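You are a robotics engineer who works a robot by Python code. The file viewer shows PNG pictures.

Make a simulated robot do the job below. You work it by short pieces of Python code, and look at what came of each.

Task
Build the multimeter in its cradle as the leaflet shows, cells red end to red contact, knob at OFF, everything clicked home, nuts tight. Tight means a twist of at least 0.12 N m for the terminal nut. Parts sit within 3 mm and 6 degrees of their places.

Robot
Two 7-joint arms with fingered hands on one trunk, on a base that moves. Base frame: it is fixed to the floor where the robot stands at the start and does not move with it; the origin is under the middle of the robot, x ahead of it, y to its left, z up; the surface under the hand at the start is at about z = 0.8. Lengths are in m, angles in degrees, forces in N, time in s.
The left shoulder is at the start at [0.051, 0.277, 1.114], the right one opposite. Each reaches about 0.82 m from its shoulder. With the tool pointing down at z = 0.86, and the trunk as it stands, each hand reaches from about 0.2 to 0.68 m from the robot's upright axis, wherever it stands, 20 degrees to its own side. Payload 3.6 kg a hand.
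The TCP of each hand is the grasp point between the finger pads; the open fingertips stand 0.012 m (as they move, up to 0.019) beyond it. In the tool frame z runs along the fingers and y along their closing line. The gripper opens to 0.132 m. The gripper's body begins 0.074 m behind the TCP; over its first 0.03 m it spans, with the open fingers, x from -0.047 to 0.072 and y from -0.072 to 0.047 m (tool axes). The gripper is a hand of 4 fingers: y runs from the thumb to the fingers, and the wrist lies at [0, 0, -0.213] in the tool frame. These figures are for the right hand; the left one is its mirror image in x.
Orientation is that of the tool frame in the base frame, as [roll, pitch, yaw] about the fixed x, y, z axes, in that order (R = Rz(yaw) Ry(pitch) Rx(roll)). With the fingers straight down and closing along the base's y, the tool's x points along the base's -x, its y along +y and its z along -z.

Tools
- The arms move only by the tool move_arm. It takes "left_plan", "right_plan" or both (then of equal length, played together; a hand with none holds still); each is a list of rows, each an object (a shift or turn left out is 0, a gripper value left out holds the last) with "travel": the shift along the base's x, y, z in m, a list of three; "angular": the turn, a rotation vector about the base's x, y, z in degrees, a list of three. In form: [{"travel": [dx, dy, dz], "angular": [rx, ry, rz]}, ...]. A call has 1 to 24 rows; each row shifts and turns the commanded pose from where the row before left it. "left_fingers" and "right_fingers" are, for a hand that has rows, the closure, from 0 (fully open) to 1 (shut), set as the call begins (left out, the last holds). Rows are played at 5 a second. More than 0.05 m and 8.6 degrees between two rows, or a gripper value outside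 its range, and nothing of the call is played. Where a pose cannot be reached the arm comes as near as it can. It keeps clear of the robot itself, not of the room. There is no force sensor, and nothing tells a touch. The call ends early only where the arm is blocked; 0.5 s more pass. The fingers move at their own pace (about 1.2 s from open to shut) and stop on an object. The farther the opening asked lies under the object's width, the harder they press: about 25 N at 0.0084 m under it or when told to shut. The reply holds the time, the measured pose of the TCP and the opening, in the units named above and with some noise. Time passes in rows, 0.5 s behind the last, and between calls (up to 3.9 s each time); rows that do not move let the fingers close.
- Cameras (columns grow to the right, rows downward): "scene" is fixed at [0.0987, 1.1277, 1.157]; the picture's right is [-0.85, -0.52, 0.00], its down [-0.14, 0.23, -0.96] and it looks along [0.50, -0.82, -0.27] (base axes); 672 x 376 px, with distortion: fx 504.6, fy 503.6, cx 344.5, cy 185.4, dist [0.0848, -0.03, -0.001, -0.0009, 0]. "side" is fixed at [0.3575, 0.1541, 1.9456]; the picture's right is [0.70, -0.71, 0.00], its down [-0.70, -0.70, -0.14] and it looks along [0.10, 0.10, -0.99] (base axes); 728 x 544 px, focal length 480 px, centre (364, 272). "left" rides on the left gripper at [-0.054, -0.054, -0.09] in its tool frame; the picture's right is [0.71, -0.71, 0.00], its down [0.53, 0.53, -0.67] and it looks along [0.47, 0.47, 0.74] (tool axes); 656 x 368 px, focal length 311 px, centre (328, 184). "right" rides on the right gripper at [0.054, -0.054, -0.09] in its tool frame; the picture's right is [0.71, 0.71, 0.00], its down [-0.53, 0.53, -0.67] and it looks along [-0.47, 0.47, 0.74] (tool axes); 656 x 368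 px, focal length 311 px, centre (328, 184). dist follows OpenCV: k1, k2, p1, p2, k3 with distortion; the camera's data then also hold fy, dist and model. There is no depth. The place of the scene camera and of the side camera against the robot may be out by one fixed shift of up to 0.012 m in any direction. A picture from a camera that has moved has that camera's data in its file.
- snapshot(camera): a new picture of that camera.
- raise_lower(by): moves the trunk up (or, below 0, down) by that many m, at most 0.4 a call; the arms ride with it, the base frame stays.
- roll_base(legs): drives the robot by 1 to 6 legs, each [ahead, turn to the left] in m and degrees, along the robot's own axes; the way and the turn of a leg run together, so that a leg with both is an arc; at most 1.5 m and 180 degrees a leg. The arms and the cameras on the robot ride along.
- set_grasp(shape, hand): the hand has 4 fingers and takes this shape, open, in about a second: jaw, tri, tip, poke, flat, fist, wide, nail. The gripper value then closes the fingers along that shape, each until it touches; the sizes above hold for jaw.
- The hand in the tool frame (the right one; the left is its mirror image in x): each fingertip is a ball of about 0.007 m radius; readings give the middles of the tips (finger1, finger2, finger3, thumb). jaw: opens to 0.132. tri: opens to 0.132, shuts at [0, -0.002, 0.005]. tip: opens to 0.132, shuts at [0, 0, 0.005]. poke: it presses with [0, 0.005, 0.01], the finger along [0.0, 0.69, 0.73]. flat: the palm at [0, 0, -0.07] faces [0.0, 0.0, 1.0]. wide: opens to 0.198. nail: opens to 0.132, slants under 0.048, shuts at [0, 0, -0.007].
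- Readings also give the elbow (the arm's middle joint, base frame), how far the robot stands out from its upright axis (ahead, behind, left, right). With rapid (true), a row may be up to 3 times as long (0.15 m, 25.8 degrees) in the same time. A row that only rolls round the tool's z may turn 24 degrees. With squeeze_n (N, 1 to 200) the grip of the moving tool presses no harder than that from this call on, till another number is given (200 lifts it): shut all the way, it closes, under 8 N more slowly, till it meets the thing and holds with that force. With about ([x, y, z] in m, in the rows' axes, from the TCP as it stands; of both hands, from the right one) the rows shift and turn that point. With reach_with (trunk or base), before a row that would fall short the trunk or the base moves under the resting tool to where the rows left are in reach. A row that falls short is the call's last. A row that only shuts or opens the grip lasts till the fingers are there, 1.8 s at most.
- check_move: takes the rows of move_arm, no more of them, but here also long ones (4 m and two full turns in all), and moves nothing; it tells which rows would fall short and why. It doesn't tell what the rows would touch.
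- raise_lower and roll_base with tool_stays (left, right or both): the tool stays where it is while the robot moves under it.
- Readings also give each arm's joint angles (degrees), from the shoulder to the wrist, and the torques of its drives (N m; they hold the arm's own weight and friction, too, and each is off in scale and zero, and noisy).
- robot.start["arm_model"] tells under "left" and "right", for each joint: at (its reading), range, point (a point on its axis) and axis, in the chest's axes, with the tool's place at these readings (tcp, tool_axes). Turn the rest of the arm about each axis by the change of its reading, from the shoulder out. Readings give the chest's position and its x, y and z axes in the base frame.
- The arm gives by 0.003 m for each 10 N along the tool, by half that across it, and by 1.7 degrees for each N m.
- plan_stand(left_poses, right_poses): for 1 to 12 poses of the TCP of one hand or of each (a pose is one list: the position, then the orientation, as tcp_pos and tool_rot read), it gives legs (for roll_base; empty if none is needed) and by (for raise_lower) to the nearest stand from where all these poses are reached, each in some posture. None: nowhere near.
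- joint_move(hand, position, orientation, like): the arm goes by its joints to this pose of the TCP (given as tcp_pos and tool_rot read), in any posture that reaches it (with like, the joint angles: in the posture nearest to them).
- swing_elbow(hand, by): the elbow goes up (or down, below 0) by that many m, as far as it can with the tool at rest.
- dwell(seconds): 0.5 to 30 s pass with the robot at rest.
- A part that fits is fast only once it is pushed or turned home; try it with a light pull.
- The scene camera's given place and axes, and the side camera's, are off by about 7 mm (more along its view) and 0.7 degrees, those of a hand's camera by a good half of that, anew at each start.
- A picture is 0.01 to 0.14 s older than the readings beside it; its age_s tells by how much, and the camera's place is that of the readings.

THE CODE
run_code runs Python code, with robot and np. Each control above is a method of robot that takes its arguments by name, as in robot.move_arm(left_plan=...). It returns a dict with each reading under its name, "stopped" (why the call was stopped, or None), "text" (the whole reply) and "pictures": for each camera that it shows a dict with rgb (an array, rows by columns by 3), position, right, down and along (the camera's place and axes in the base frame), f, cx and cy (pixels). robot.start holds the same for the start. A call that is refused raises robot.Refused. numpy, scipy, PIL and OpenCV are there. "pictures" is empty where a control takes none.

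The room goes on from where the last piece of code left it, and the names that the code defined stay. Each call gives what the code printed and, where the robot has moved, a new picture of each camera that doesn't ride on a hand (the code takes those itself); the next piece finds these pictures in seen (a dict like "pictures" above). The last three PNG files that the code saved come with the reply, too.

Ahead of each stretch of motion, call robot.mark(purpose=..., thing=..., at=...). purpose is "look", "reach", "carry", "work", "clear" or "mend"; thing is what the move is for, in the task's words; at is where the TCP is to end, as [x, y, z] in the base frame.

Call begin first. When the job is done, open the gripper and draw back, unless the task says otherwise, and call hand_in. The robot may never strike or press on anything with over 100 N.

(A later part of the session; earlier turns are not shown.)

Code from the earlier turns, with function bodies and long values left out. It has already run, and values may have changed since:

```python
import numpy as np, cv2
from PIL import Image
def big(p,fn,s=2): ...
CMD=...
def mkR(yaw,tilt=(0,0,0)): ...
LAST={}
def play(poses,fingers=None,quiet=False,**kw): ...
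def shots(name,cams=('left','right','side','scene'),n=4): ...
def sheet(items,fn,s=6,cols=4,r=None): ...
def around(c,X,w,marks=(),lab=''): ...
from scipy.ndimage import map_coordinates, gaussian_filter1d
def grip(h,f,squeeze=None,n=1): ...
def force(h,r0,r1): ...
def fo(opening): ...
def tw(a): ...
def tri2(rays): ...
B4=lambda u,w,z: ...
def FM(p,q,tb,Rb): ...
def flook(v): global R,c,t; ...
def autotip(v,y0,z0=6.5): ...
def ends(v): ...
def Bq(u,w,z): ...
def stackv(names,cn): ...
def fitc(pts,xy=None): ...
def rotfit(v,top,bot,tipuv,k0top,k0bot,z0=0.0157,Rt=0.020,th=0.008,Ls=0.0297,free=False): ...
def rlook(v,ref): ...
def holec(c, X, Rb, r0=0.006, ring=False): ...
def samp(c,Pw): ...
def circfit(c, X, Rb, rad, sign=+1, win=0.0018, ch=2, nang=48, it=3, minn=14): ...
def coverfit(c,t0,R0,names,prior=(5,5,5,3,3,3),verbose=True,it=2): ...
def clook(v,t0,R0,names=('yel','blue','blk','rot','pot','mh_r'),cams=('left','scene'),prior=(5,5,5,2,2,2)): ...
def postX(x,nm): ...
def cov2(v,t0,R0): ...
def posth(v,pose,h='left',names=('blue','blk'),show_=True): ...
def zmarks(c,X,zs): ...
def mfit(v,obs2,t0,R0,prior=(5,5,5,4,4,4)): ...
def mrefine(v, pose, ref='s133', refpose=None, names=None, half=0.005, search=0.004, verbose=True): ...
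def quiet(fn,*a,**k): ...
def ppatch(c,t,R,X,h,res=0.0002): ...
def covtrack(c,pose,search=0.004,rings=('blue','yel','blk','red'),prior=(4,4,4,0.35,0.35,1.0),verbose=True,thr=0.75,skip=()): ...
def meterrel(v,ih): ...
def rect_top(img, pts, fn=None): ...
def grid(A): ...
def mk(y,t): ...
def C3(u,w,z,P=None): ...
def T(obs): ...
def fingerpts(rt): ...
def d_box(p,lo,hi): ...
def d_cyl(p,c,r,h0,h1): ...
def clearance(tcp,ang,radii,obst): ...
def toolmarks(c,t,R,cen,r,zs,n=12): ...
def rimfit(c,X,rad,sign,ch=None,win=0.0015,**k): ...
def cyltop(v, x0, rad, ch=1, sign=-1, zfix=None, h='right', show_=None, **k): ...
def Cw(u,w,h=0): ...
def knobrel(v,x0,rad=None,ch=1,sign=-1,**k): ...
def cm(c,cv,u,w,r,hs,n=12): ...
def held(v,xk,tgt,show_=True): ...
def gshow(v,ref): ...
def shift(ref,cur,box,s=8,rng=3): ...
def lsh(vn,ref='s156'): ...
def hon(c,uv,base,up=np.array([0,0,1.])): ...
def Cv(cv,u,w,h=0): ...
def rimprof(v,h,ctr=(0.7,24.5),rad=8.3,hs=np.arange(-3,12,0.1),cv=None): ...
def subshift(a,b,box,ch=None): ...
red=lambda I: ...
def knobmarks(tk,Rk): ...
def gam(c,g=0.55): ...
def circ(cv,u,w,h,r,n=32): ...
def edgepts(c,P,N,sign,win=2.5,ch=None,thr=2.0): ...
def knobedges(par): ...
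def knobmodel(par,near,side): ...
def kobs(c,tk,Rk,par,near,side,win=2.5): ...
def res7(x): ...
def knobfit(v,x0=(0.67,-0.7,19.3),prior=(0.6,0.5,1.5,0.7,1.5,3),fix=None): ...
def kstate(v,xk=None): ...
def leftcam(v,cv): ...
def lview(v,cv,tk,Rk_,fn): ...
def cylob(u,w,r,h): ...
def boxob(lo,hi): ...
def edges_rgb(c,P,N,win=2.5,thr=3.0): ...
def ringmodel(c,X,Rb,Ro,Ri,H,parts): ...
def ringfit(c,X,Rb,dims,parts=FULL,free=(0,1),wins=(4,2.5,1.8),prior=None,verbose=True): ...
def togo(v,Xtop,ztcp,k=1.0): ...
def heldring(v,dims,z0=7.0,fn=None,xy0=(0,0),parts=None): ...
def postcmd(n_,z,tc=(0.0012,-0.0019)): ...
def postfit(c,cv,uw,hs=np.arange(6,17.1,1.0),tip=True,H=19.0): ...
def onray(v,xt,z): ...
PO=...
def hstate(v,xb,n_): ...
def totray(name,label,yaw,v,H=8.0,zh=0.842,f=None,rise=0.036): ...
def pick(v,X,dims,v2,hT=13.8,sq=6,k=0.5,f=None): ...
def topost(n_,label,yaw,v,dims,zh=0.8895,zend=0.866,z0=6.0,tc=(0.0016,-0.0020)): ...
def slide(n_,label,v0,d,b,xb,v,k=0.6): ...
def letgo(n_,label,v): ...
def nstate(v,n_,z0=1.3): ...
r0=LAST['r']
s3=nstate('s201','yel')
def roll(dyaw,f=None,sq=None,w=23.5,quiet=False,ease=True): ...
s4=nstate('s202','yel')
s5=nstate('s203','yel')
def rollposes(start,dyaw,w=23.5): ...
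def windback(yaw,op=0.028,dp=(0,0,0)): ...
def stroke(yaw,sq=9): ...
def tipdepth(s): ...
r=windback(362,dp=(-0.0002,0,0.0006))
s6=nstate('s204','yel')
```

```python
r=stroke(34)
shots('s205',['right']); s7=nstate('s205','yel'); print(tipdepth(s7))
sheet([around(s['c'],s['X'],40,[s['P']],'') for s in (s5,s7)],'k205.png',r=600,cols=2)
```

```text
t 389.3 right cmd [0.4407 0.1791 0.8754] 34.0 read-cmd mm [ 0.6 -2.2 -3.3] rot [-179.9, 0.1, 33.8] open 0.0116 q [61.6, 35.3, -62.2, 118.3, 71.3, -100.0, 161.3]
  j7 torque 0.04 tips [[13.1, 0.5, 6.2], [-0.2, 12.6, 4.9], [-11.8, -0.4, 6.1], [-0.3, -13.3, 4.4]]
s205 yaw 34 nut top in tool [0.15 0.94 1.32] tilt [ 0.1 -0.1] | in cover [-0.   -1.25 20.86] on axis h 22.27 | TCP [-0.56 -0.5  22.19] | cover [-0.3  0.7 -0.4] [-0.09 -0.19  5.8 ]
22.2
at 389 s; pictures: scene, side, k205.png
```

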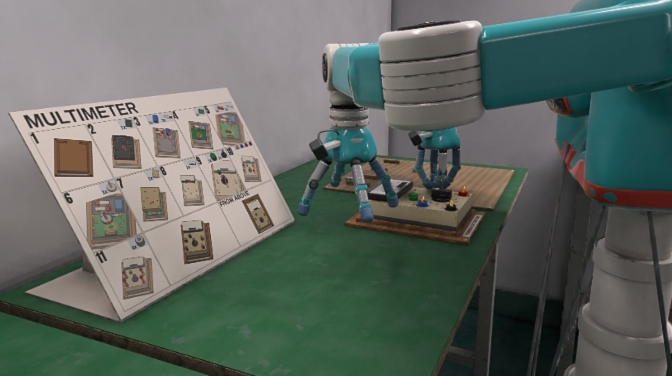

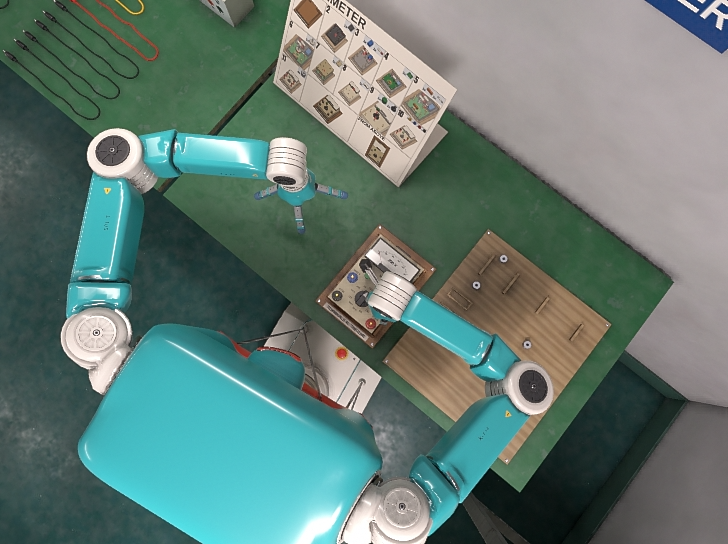

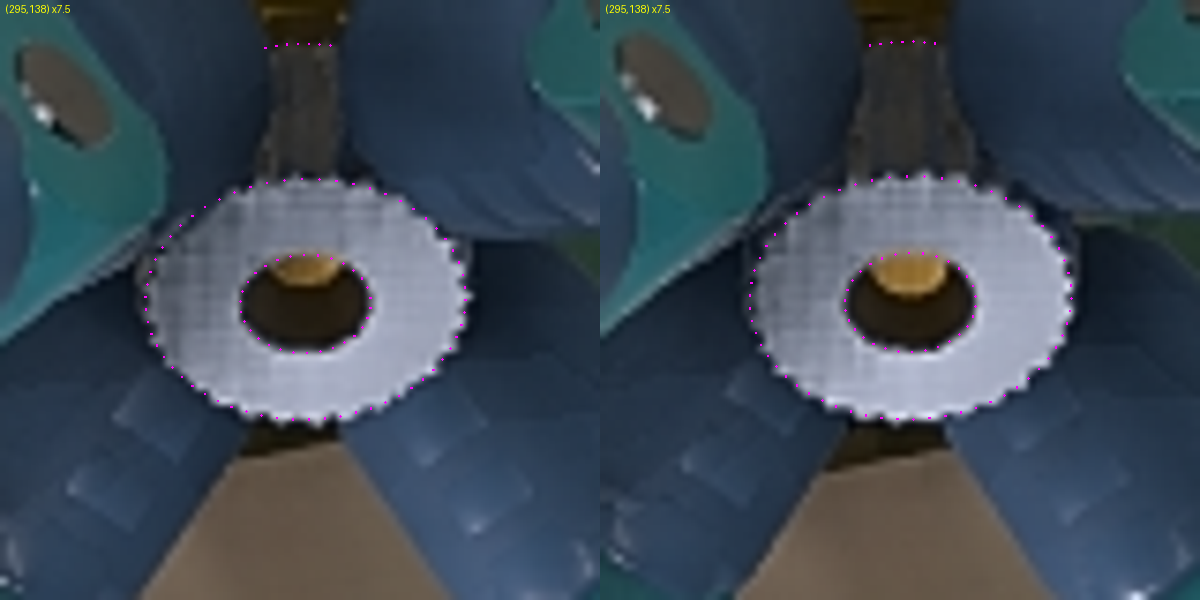

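```python
r=windback(362); r=stroke(34)
shots('s206',['right']); s8=nstate('s206','yel',z0=2); print(tipdepth(s8))
sheet([around(s['c'],s['X'],40,[s['P']],'') for s in (s7,s8)],'k206.png',r=600,cols=2)
```

```text
t 393.7 right cmd [0.4407 0.1791 0.8754] 362.0 read-cmd mm [ 0.8 -2.6 -3.2] rot [-180.0, 0.1, 2.2] open 0.0268 q [82.5, 41.5, -85.3, 118.8, 82.0, -77.6, -161.8]
t 398.6 right cmd [0.4407 0.1791 0.8754] 34.0 read-cmd mm [ 0.1 -2.2 -2.8] rot [-179.9, 0.3, 34.0] open 0.0123 q [62.9, 35.8, -63.2, 118.2, 72.4, -99.1, 161.3]
  j7 torque 0.0 tips [[13.2, -0.5, 5.9], [-0.5, 12.7, 5.7], [-13.1, -0.2, 4.9], [-0.5, -13.1, 5.4]]
s206 yaw 34 nut top in tool [-0.12 -0.06  1.66] tilt [ 0.1 -0.6] | in cover [ 0.1  -0.72 20.62] on axis h 21.4 | TCP [ 0.25 -0.72 22.28] | cover [-0.9  0.6  0.6] [-0.17 -0.22  5.77]
21.35
at 399 s; pictures: scene, side, k206.png
```

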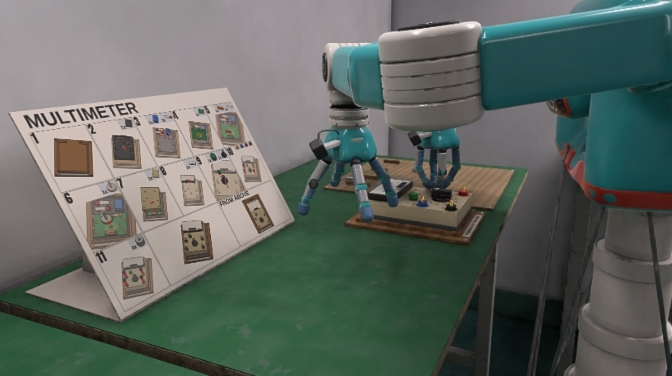

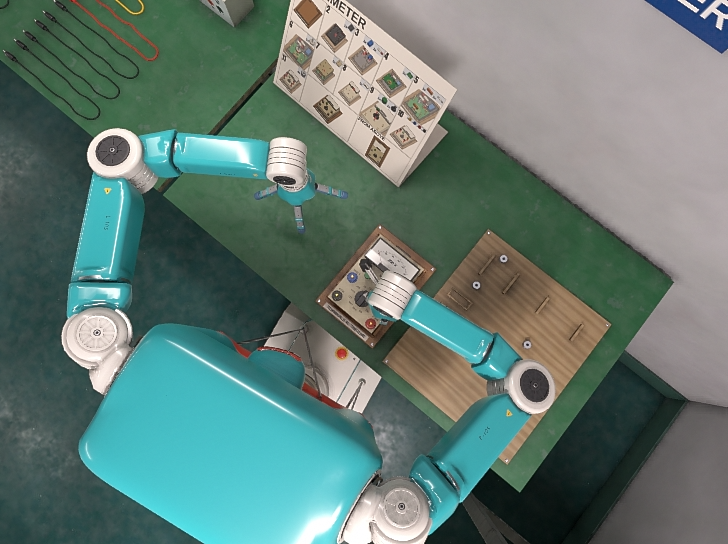

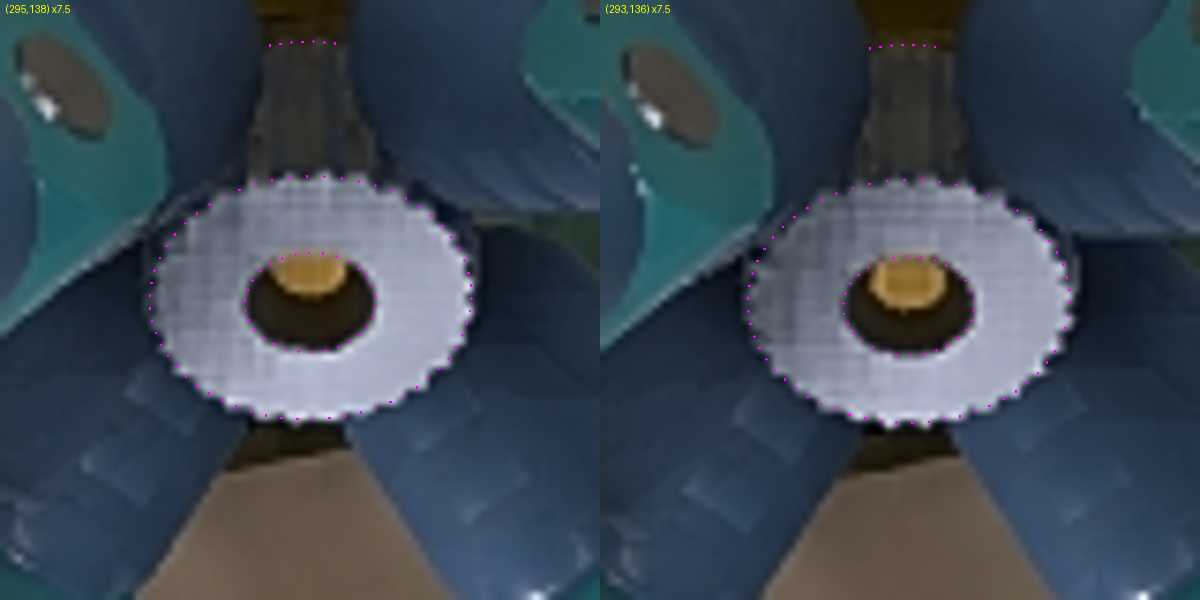

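```python
r=windback(362,dp=(0,0,-0.0004))
shots('s207',['right']); s9=nstate('s207','yel',z0=2); print(tipdepth(s9))
sheet([around(s['c'],s['X']-[0,0,0.008],36,[circ(s['cv'],*PO['yel'],8,9,48)],'') for s in (s6,s9)],'k207.png',r=750,cols=2)
```

```text
t 403.9 right cmd [0.4407 0.1791 0.875 ] 362.0 read-cmd mm [ 1.4 -2.9 -1.5] rot [179.9, 0.3, 1.9] open 0.0269 q [82.3, 41.3, -85.0, 118.5, 82.1, -77.9, -161.7]
s207 yaw 362 nut top in tool [ 0.36 -0.    2.06] tilt [-0.1 -0.4] | in cover [-0.09 -0.64 20.53] on axis h 21.12 | TCP [-0.44 -0.62 22.59] | cover [-0.1  0.6  0.8] [ 0.05 -0.09  5.83]
18.15
at 404 s; pictures: scene, side, k207.png
```

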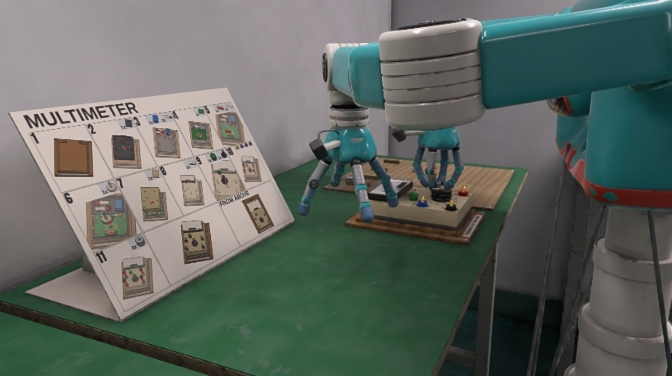

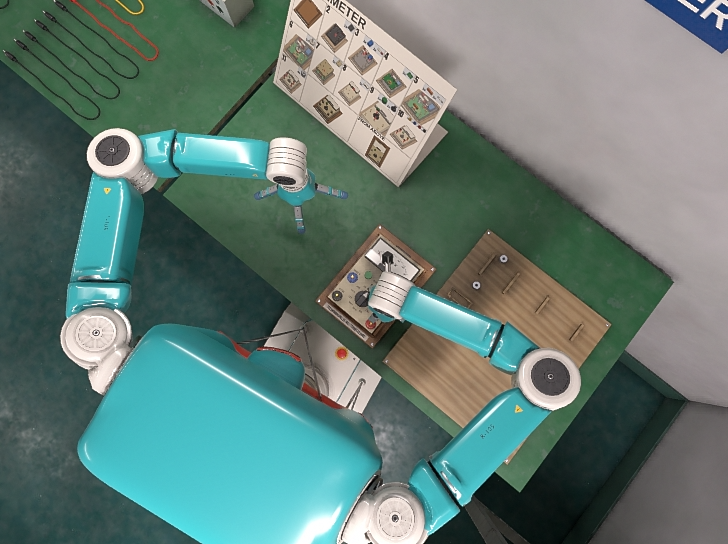

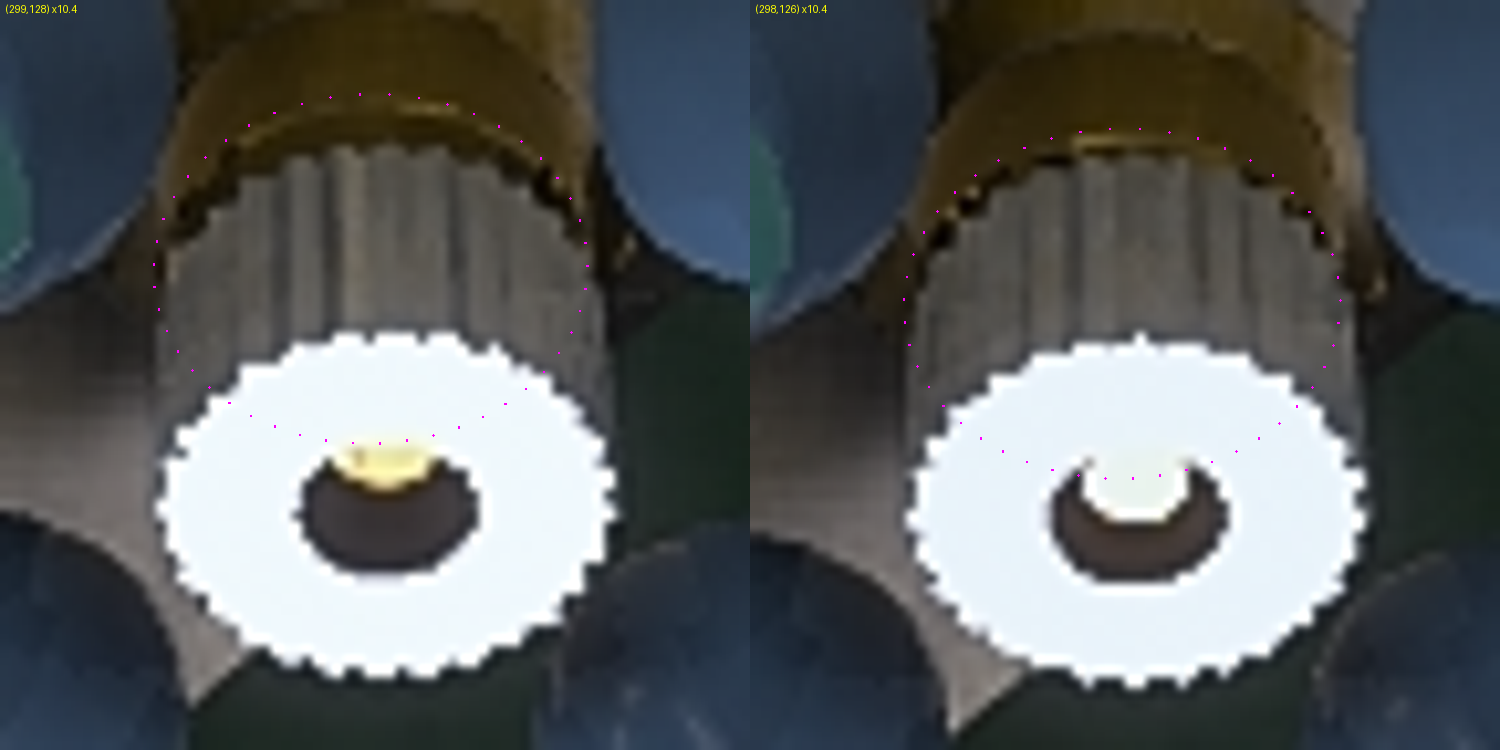

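```python
r=stroke(34)
shots('s208',['right']); s10=nstate('s208','yel',z0=2); print(tipdepth(s10))
sheet([around(s['c'],s['X'],60,[s['P']],'') for s in (s8,s10)],'k208.png',r=700,cols=2)
```

```text
t 408.4 right cmd [0.4407 0.1791 0.875 ] 34.0 read-cmd mm [ 0.9 -2.7 -2.2] rot [-179.6, 0.0, 33.9] open 0.0123 q [62.3, 35.7, -63.0, 118.3, 71.7, -99.2, 161.4]
  j7 torque -0.07 tips [[13.2, 0.4, 5.6], [-0.3, 13.0, 4.8], [-12.2, 0.3, 4.7], [0.6, -11.8, 4.5]]
s208 yaw 34 nut top in tool [-0.08  0.65  2.32] tilt [-0.1 -0.7] | in cover [ 0.05 -1.08 19.24] on axis h 20.46 | TCP [-0.17 -0.48 21.56] | cover [0.1 0.6 1.1] [-0.04 -0.19  5.95]
20.45
at 408 s; pictures: scene, side, k208.png
```

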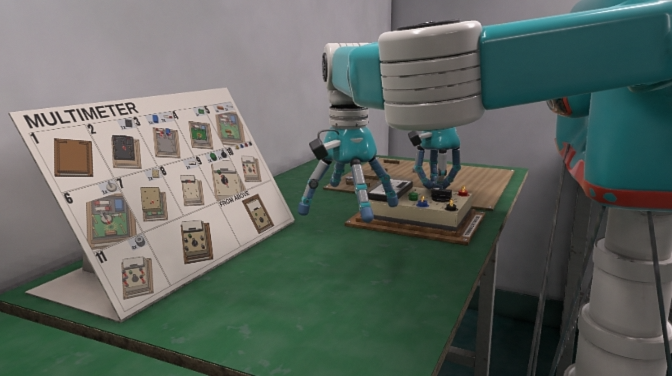

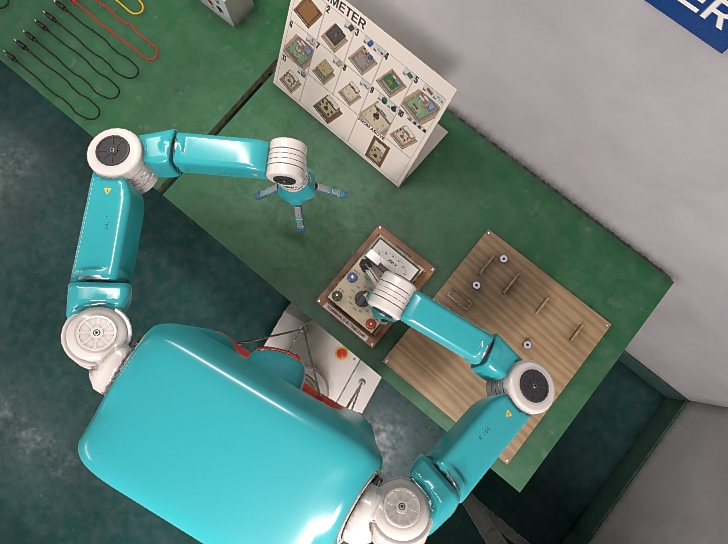

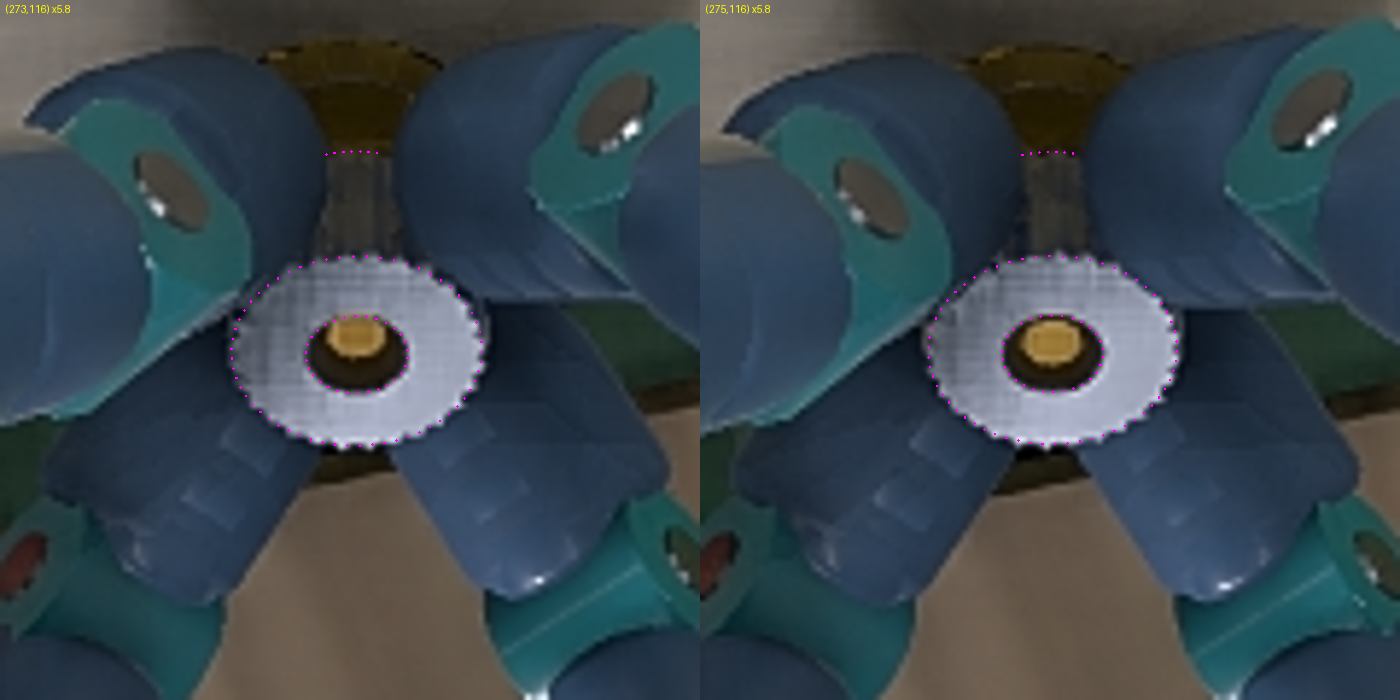

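```python
r=windback(320); print(r['right_joint torques'][6])
r=stroke(220)
shots('s209',['right']); s11=nstate('s209','yel',z0=2); print(tipdepth(s11))
r=roll(-46); print('j7 torque',r['right_joint torques'][6],r['right_fingertips'])
shots('s210',['right']); s12=nstate('s210','yel',z0=2); print(tipdepth(s12))
sheet([around(s['c'],s['X'],60,[s['P']],'') for s in (s11,s12)],'k210.png',r=700,cols=2)
```

```text
t 413.0 right cmd [0.4407 0.1791 0.875 ] 320.0 read-cmd mm [ 1.1 -2.8 -1. ] rot [180.0, 0.1, -40.1] open 0.0274 q [80.5, 41.3, -82.9, 118.9, 81.1, -79.9, -119.7]
0.03
t 415.3 right cmd [0.4407 0.1791 0.875 ] 220.0 read-cmd mm [ 1.2 -3.2 -2.4] rot [-179.9, 0.1, -140.3] open 0.013 q [75.8, 40.6, -77.5, 119.1, 78.8, -84.9, -20.3]
  j7 torque 0.04 tips [[12.7, 0.2, 4.7], [-0.3, 12.4, 4.9], [-12.6, -0.2, 4.8], [0.0, -12.8, 4.8]]
s209 yaw 220 nut top in tool [-0.28  0.32  3.09] tilt [ 0.2 -0.8] | in cover [ 0.21  0.57 18.99] on axis h 19.68 | TCP [ 0.14  0.15 22.08] | cover [-0.2 -0.3  0.2] [-0.01  0.05  5.91]
19.85
t 416.0 right cmd [0.4407 0.1791 0.875 ] 174.0 read-cmd mm [ 1.3 -3.4 -2.5] rot [-179.8, 0.1, 173.8] open 0.013 q [72.9, 39.6, -74.3, 118.9, 77.4, -88.5, 25.1]
j7 torque 0.03 [[0.0127, 0.0002, 0.0047], [-0.0001, 0.013, 0.0053], [-0.0126, -0.0002, 0.0048], [0.0, -0.0128, 0.0048]]
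s210 yaw 174 nut top in tool [ 0.39 -0.45  1.98] tilt [-0.8 -4. ] | in cover [-0.16 -0.54 19.81] on axis h 19.3 | TCP [ 0.3  -0.18 21.79] | cover [-1.  -1.2  0.6] [-0.1   0.11  5.91]
19.7
at 416 s; pictures: scene, side, k210.png
```

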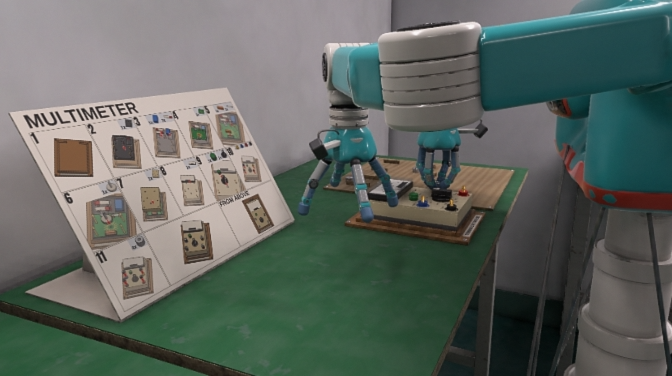

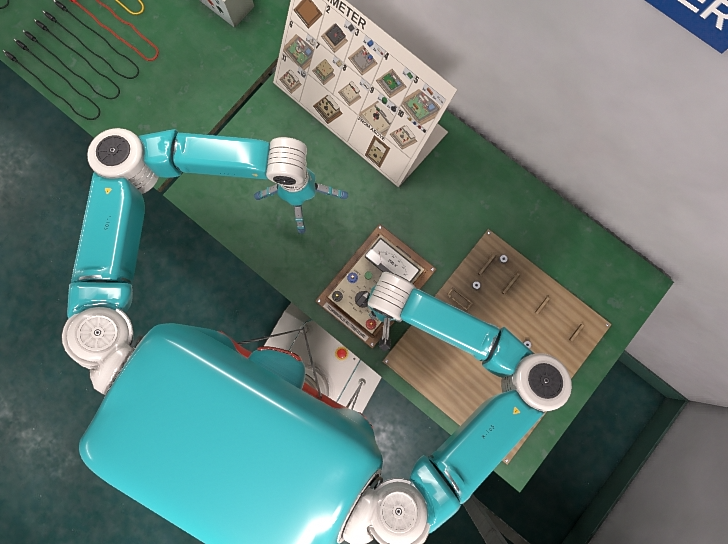

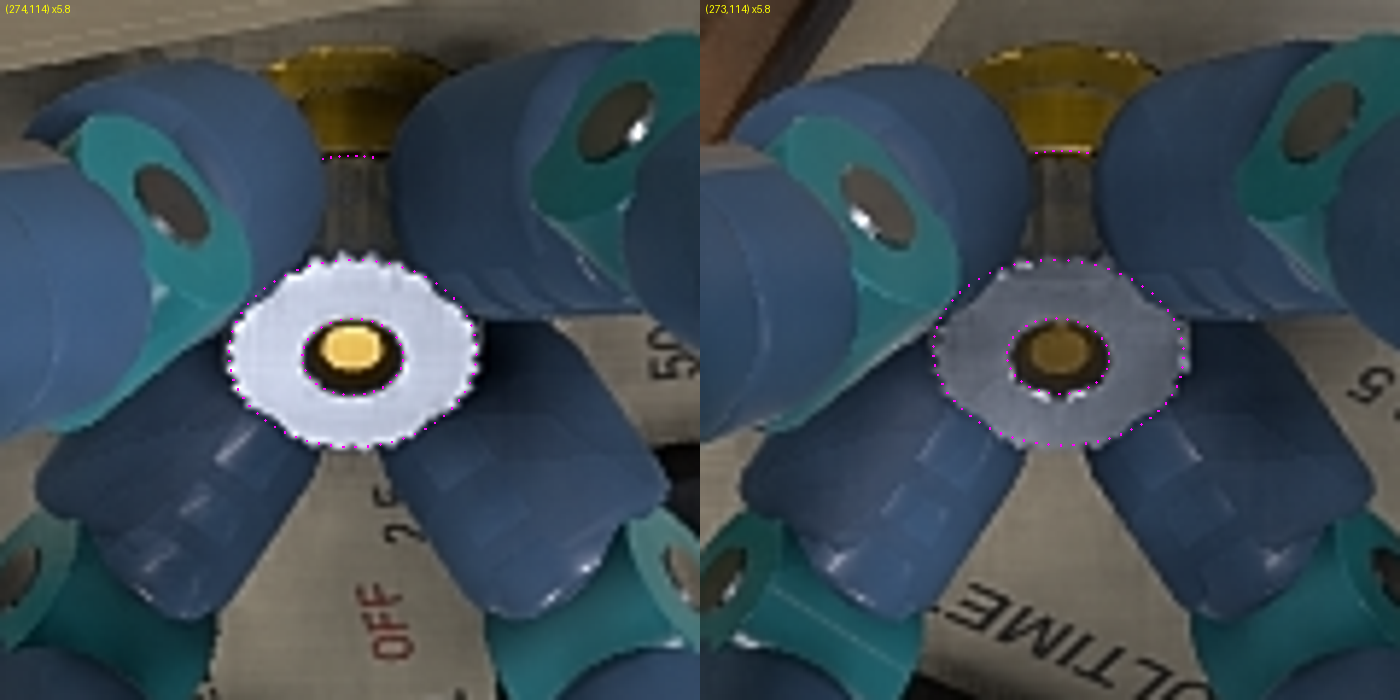

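```python
r=roll(-46); print('j7 torque',r['right_joint torques'][6],r['right_fingertips'])
shots('s211',['right']); s13=nstate('s211','yel',z0=3); print(tipdepth(s13))
sheet([around(s['c'],s['X'],60,[s['P']],'') for s in (s12,s13)],'k211.png',r=700,cols=2)
```

```text
t 416.9 right cmd [0.4407 0.1791 0.875 ] 128.0 read-cmd mm [ 1.1 -2.9 -2.3] rot [179.9, 0.3, 127.9] open 0.0131 q [70.3, 38.7, -71.7, 118.7, 75.9, -91.1, 70.4]
j7 torque 0.05 [[0.0127, 0.0002, 0.0047], [-0.0001, 0.013, 0.0053], [-0.0126, -0.0002, 0.0048], [0.0, -0.0128, 0.0048]]
s211 yaw 128 nut top in tool [-0.58  1.01  3.75] tilt [ 1.2 -1.3] | in cover [ 1.33 -0.56 18.25] on axis h 19.89 | TCP [ 0.15 -0.6  21.99] | cover [-0.4  0.6  0.2] [-0.01 -0.    5.87]
19.85
at 417 s; pictures: scene, side, k211.png
```

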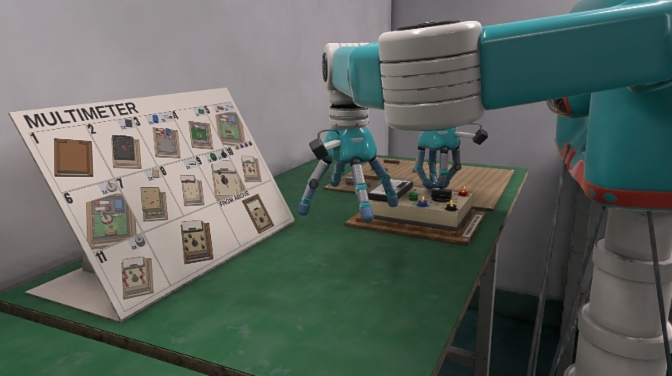

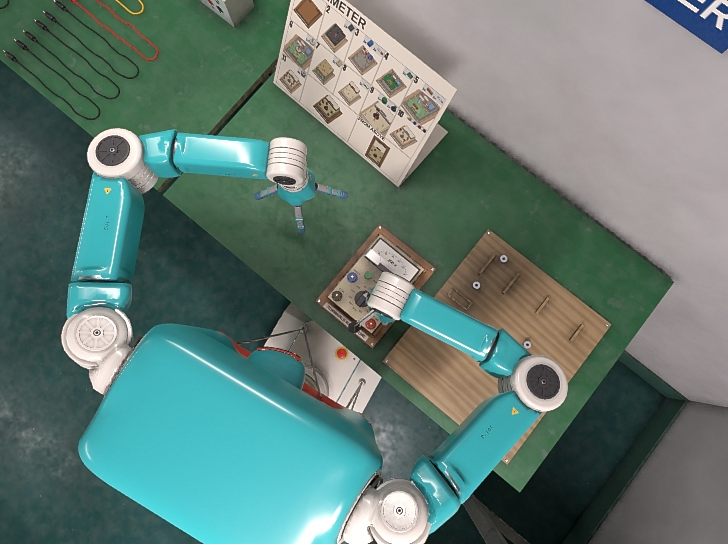

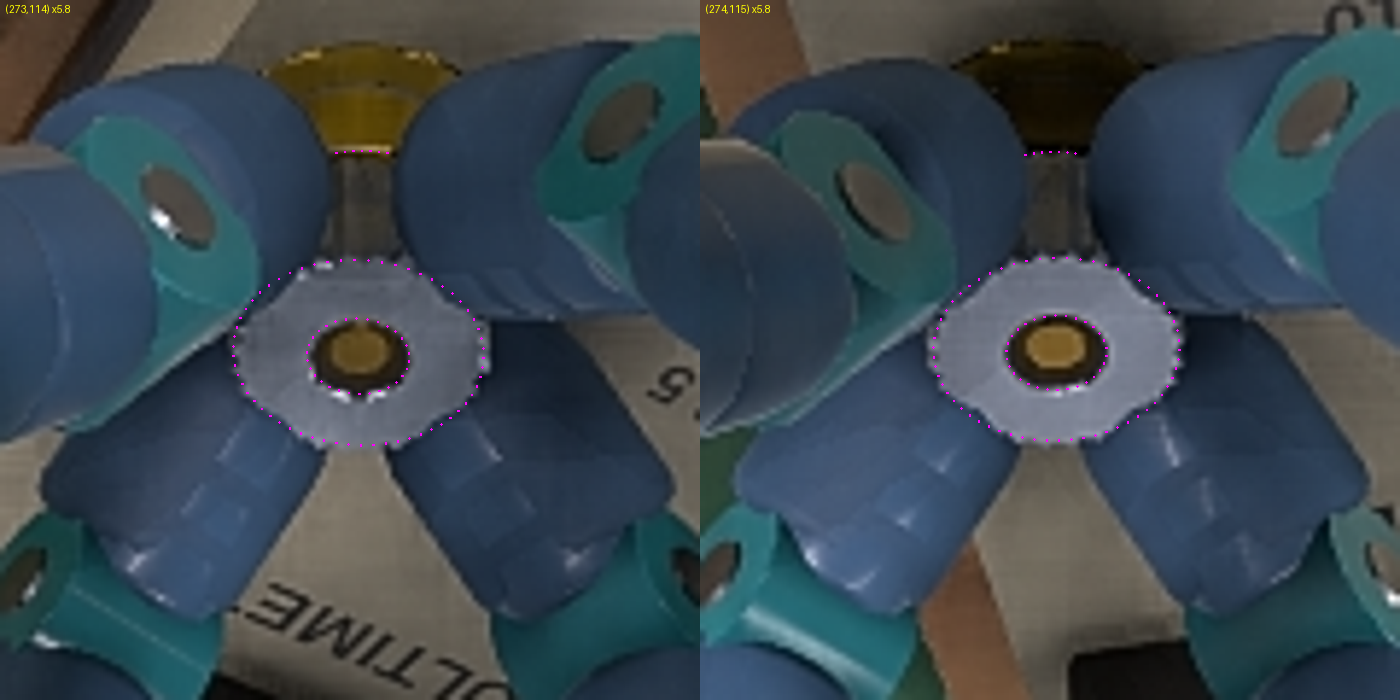

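```python
r=roll(-46); print('j7 torque',r['right_joint torques'][6],r['right_fingertips'])
shots('s212',['right']); s14=nstate('s212','yel',z0=3); print(tipdepth(s14))
sheet([around(s['c'],s['X'],60,[s['P']],'') for s in (s13,s14)],'k212.png',r=700,cols=2)
```

```text
t 417.7 right cmd [0.4407 0.1791 0.875 ] 82.0 read-cmd mm [ 0.  -1.9 -1.7] rot [179.8, 0.2, 82.1] open 0.0131 q [66.6, 37.2, -67.5, 118.5, 73.9, -95.2, 115.0]
j7 torque 0.11 [[0.0127, 0.0002, 0.0047], [-0.0001, 0.013, 0.0053], [-0.0126, -0.0002, 0.0048], [0.0002, -0.0123, 0.0048]]
s212 yaw 82 nut top in tool [-0.55  0.91  3.45] tilt [ 0.6 -0.3] | in cover [ 0.66 -1.01 18.74] on axis h 20.15 | TCP [-0.1  -0.25 22.19] | cover [-1.4  0.7  0.7] [ 0.01 -0.18  5.87]
19.6
at 418 s; pictures: scene, side, k212.png
```

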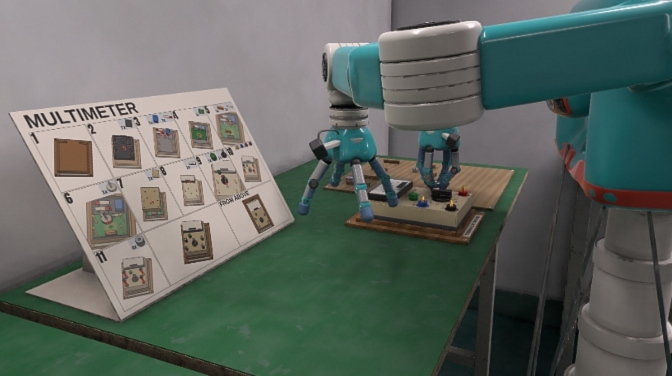

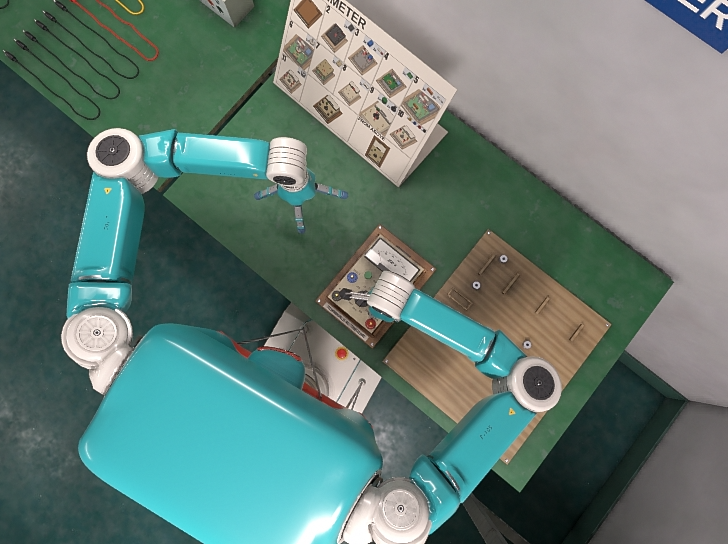

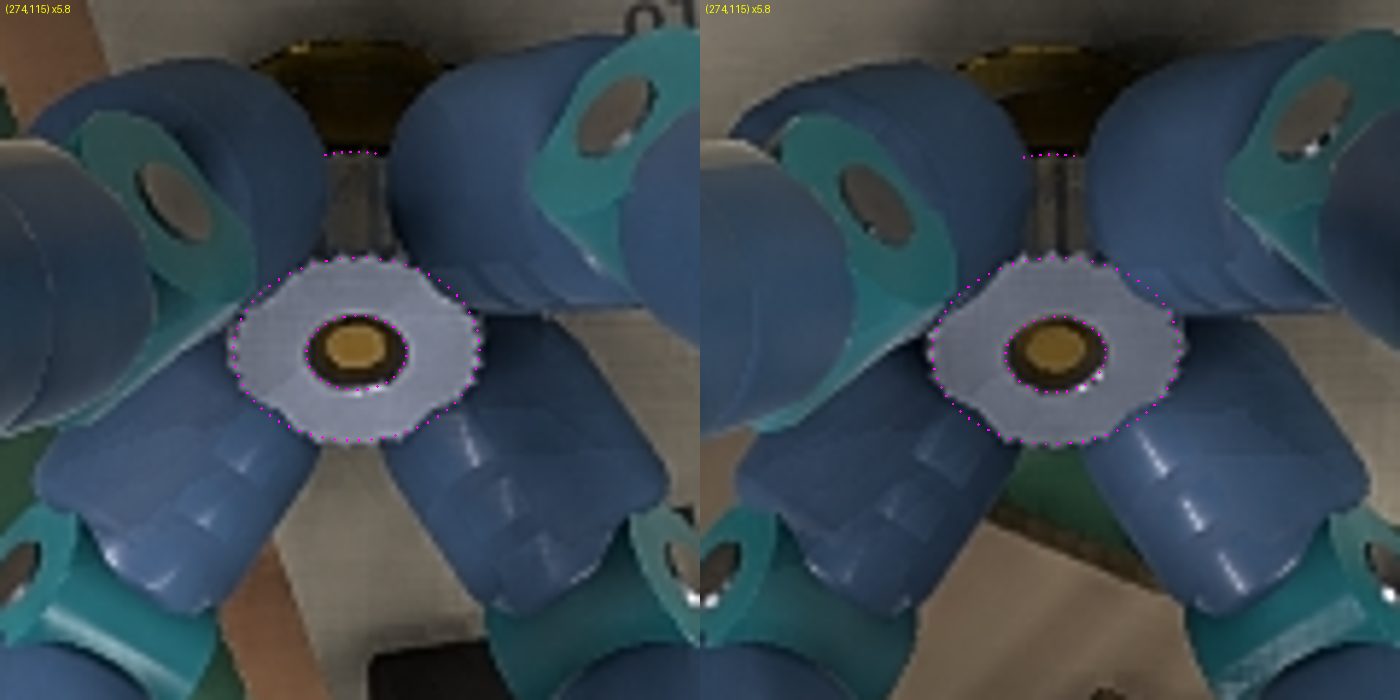

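```python
def tq(n=4):
    out=[]
    for i in range(n):
        LAST['r']=robot.dwell(seconds=0.5); out.append(LAST['r']['right_joint torques'][6])
    print('j7',out,'mean',round(np.mean(out),3)); return np.mean(out)
tq(4)
def strip(s,lab=''):
    c=s['c']; X=s['X']; d=c['position']-X; a0=np.arctan2(d[1],d[0]); A=a0+np.radians(np.linspace(-45,45,300)); Z=np.linspace(-0.012,0,80)
    P=np.array([[X+[0.0088*np.cos(a),0.0088*np.sin(a),z] for a in A] for z in Z]); val,ok=samp(c,P)
    g=val.mean(-1); m=np.median(g[10:70,110:190]); return np.clip((val-m)*5+128,0,255).astype(np.uint8)
Image.fromarray(np.vstack([strip(s) for s in (s11,s12,s13,s14)])).resize((900,960),Image.BICUBIC).save('st212.png')
```

```text
j7 [0.03, 0.1, 0.02, 0.08] mean 0.057
at 420 s; pictures: scene, side, st212.png
```

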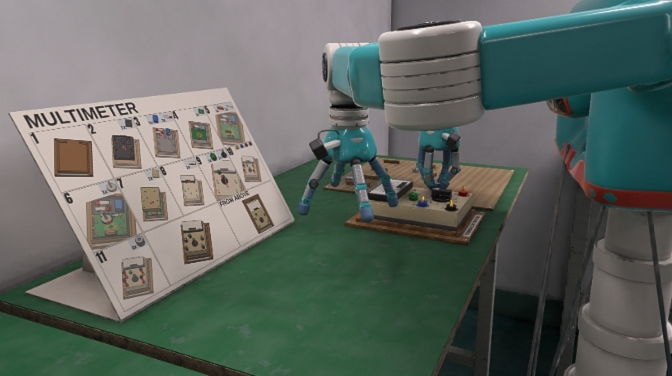

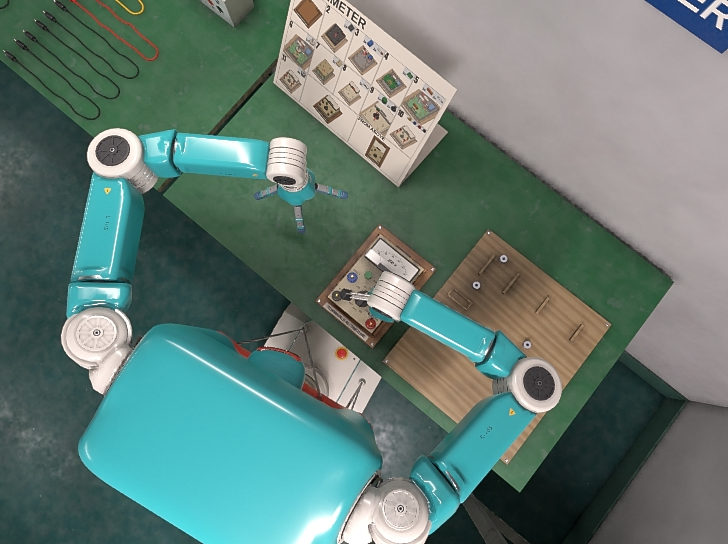

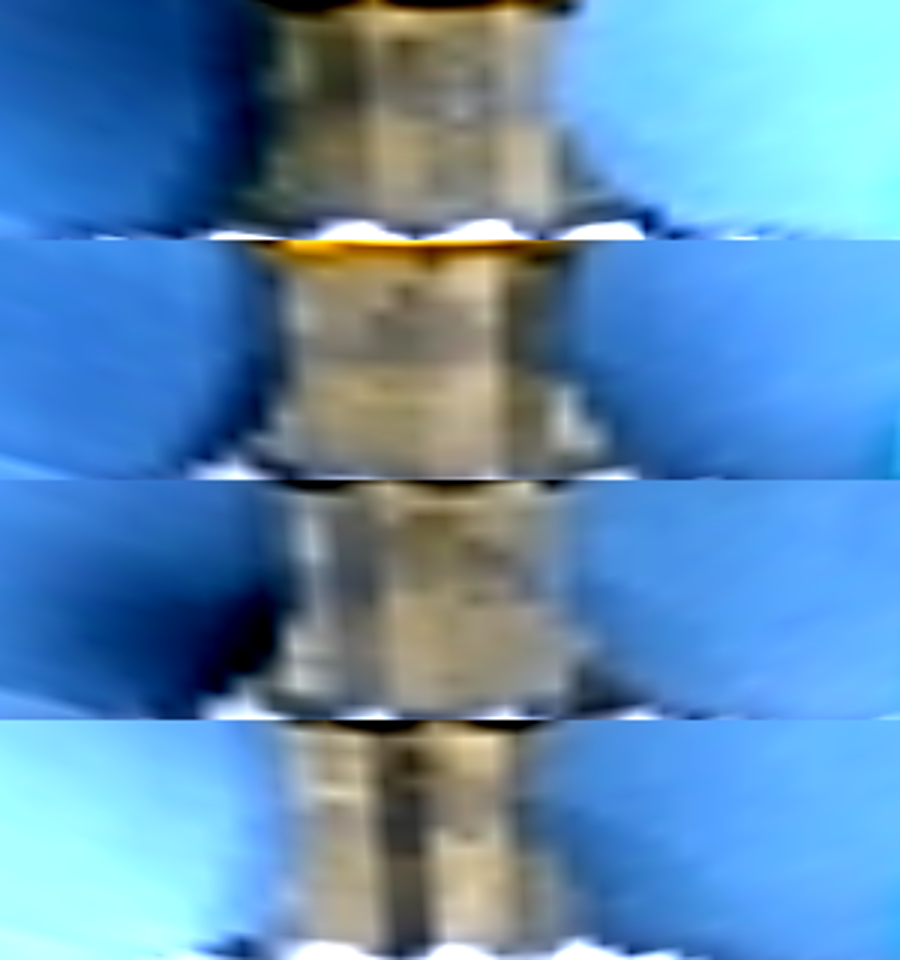

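```python
def phase(s,N=28):
    c=s['c']; X=s['X']; d=c['position']-X; a0=np.arctan2(d[1],d[0])
    A=np.radians(np.concatenate([np.linspace(k-17,k+17,70) for k in (0,90,180,270)])); out=0
    P=np.array([[X+[rr*np.cos(a0+a),rr*np.sin(a0+a),0] for a in A] for rr in (0.0085,0.0087,0.0089)]); val,ok=samp(c,P)
    g=val.mean((0,2)).reshape(4,70); g=g-gaussian_filter1d(g,14,axis=1); z=(g.ravel()*np.exp(1j*N*(A+a0))).reshape(4,70).sum(1)
    return round(float(np.degrees(np.angle(z.sum()))/N%(360/N)),1),np.round(np.degrees(np.angle(z))/N%(360/N),1),round(abs(z.sum())/np.abs(z).sum(),2)
for s in (s11,s12,s13,s14): print('tooth phase in base',phase(s))
r=grip('right',1.0,20); print(r['right_joint torques'][6])
shots('s213',['right']); s15=nstate('s213','yel',z0=3); print(phase(s15))
r=roll(-10); print('j7 torque',r['right_joint torques'][6]); tq(3)
shots('s214',['right']); s16=nstate('s214','yel',z0=3); print(phase(s16),tipdepth(s16))
sheet([around(s['c'],s['X'],60,[s['P']],'') for s in (s15,s16)],'k214.png',r=700,cols=2)
```

```text
tooth phase in base (1.0, array([0.1, 1.5, 1.5, 0.9]), np.float64(0.96))
tooth phase in base (7.6, array([5.1, 8.4, 7.5, 9.2]), np.float64(0.7))
tooth phase in base (0.6, array([0.7, 0.2, 0.8, 0.9]), np.float64(0.99))
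tooth phase in base (0.2, array([ 2.2, 11.3,  0.1, 12.3]), np.float64(0.74))
t 421.0 right cmd [0.4407 0.1791 0.875 ] 82.0 read-cmd mm [ 0.  -1.8 -1.3] rot [179.7, 0.2, 82.3] open 0.0129 q [66.7, 37.2, -67.5, 118.5, 74.0, -95.2, 114.8]
tips [[0.0123, 0.0002, 0.0036], [-0.0008, 0.0126, 0.0042], [-0.012, 0.0, 0.0042], [0.0002, -0.0123, 0.0048]]
0.16
s213 yaw 82 nut top in tool [-0.49  1.06  3.46] tilt [ 0.5 -0.1] | in cover [ 0.77 -1.14 18.65] on axis h 20.25 | TCP [-0.14 -0.4  22.11] | cover [-1.4  0.9  1.1] [-0.08 -0.21  5.94]
(0.2, array([ 1.4, 11.2,  0.2, 12.7]), np.float64(0.83))
t 421.7 right cmd [0.4407 0.1791 0.875 ] 72.0 read-cmd mm [ 0.1 -2.1 -1.7] rot [-179.9, 0.3, 72.0] open 0.0129 q [65.7, 36.9, -66.5, 118.3, 73.7, -96.2, 124.6]
j7 torque 0.08
j7 [0.09, 0.13, 0.1] mean 0.107
s214 yaw 72 nut top in tool [-0.21  0.72  3.08] tilt [ 1.1 -0.1] | in cover [ 0.51 -0.99 18.89] on axis h 20.2 | TCP [-0.05 -0.5  21.98] | cover [-0.6  0.9  0.8] [-0.12 -0.17  5.7 ]
(4.4, array([5.2, 2.8, 4.6, 5.6]), np.float64(0.86)) 19.55
at 423 s; pictures: scene, side, k214.png
```

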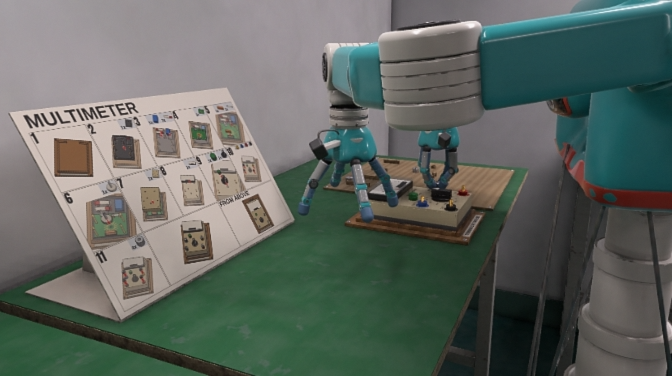

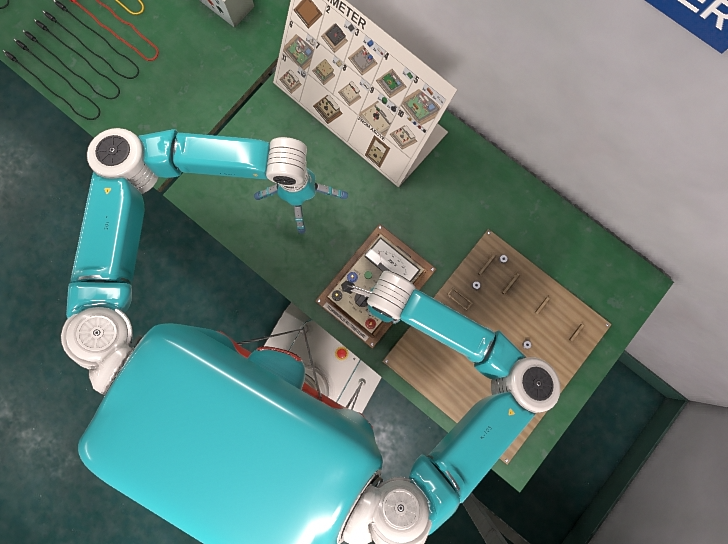

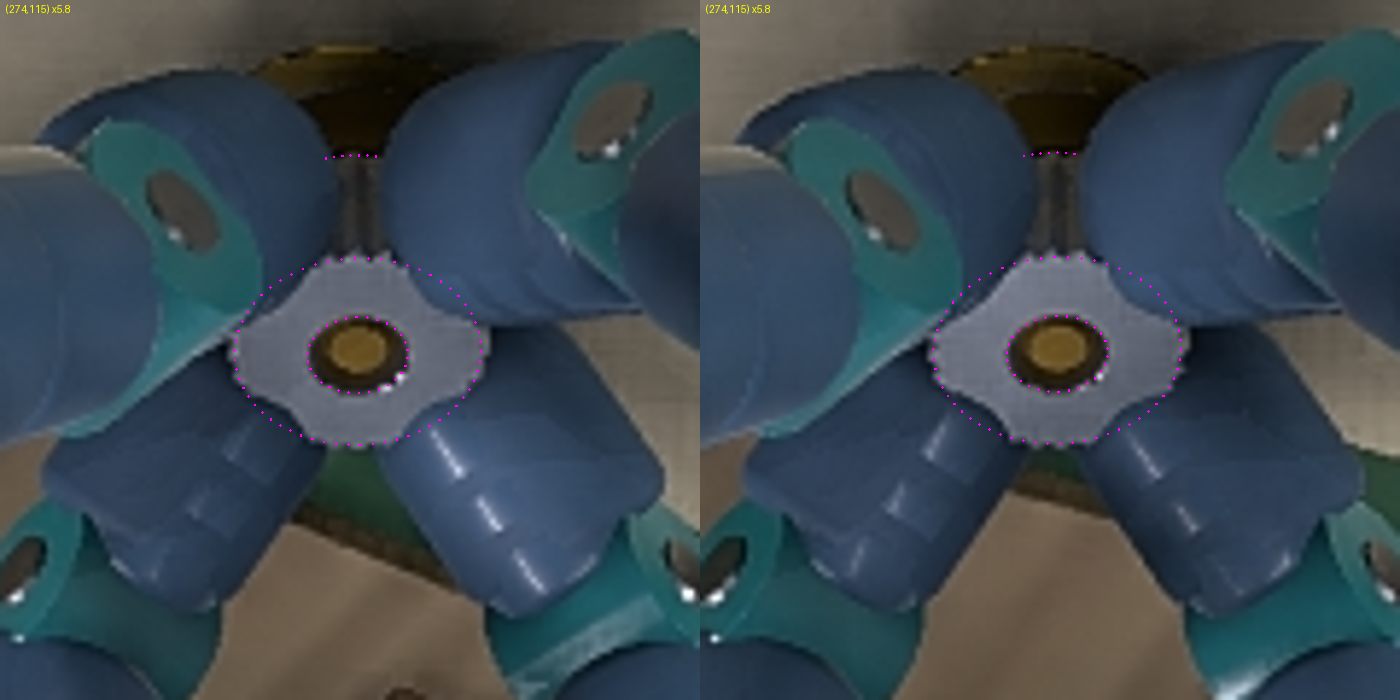

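```python
for k in range(2):
    r=roll(-19.3); print('j7 torque',r['right_joint torques'][6]); tq(3)
    v='s215_%d'%k; shots(v,['right']); s17=nstate(v,'yel',z0=3); print(phase(s17),tipdepth(s17))
sheet([around(s['c'],s['X'],60,[s['P']],'') for s in (s16,s17)],'k215.png',r=700,cols=2)
```

```text
t 423.9 right cmd [0.4407 0.1791 0.875 ] 52.7 read-cmd mm [ 0.1 -2.2 -1.8] rot [180.0, 0.1, 52.9] open 0.0129 q [64.7, 36.6, -65.3, 118.5, 73.0, -97.1, 143.4]
j7 torque 0.21
j7 [0.19, 0.16, 0.22] mean 0.19
s215_0 yaw 53 nut top in tool [0.15 0.5  2.56] tilt [ 1.9 -0.8] | in cover [ 0.27 -0.57 19.24] on axis h 19.93 | TCP [-0.2  -0.35 21.8 ] | cover [-1.   1.3  0.8] [-0.02 -0.23  5.6 ]
(1.8, array([2.1, 1.5, 1.2, 4. ]), np.float64(0.94)) 17.9
t 426.1 right cmd [0.4407 0.1791 0.875 ] 33.4 read-cmd mm [ 0.1 -2.2 -1.4] rot [-179.9, 0.3, 33.9] open 0.0124 q [62.8, 35.8, -63.2, 118.3, 72.3, -99.1, 161.5]
j7 torque 0.29
j7 [0.25, 0.36, 0.29] mean 0.3
s215_1 yaw 33 nut top in tool [-0.2   0.8   3.61] tilt [ 0.2 -0.8] | in cover [-0.02 -1.41 18.27] on axis h 19.89 | TCP [-0.19 -0.63 21.88] | cover [-0.4  1.   1. ] [-0.34 -0.22  5.64]
(12.2, array([12.3,  0.3, 12.1, 12.1]), np.float64(0.99)) 19.6
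at 428 s; pictures: scene, side, k215.png
```

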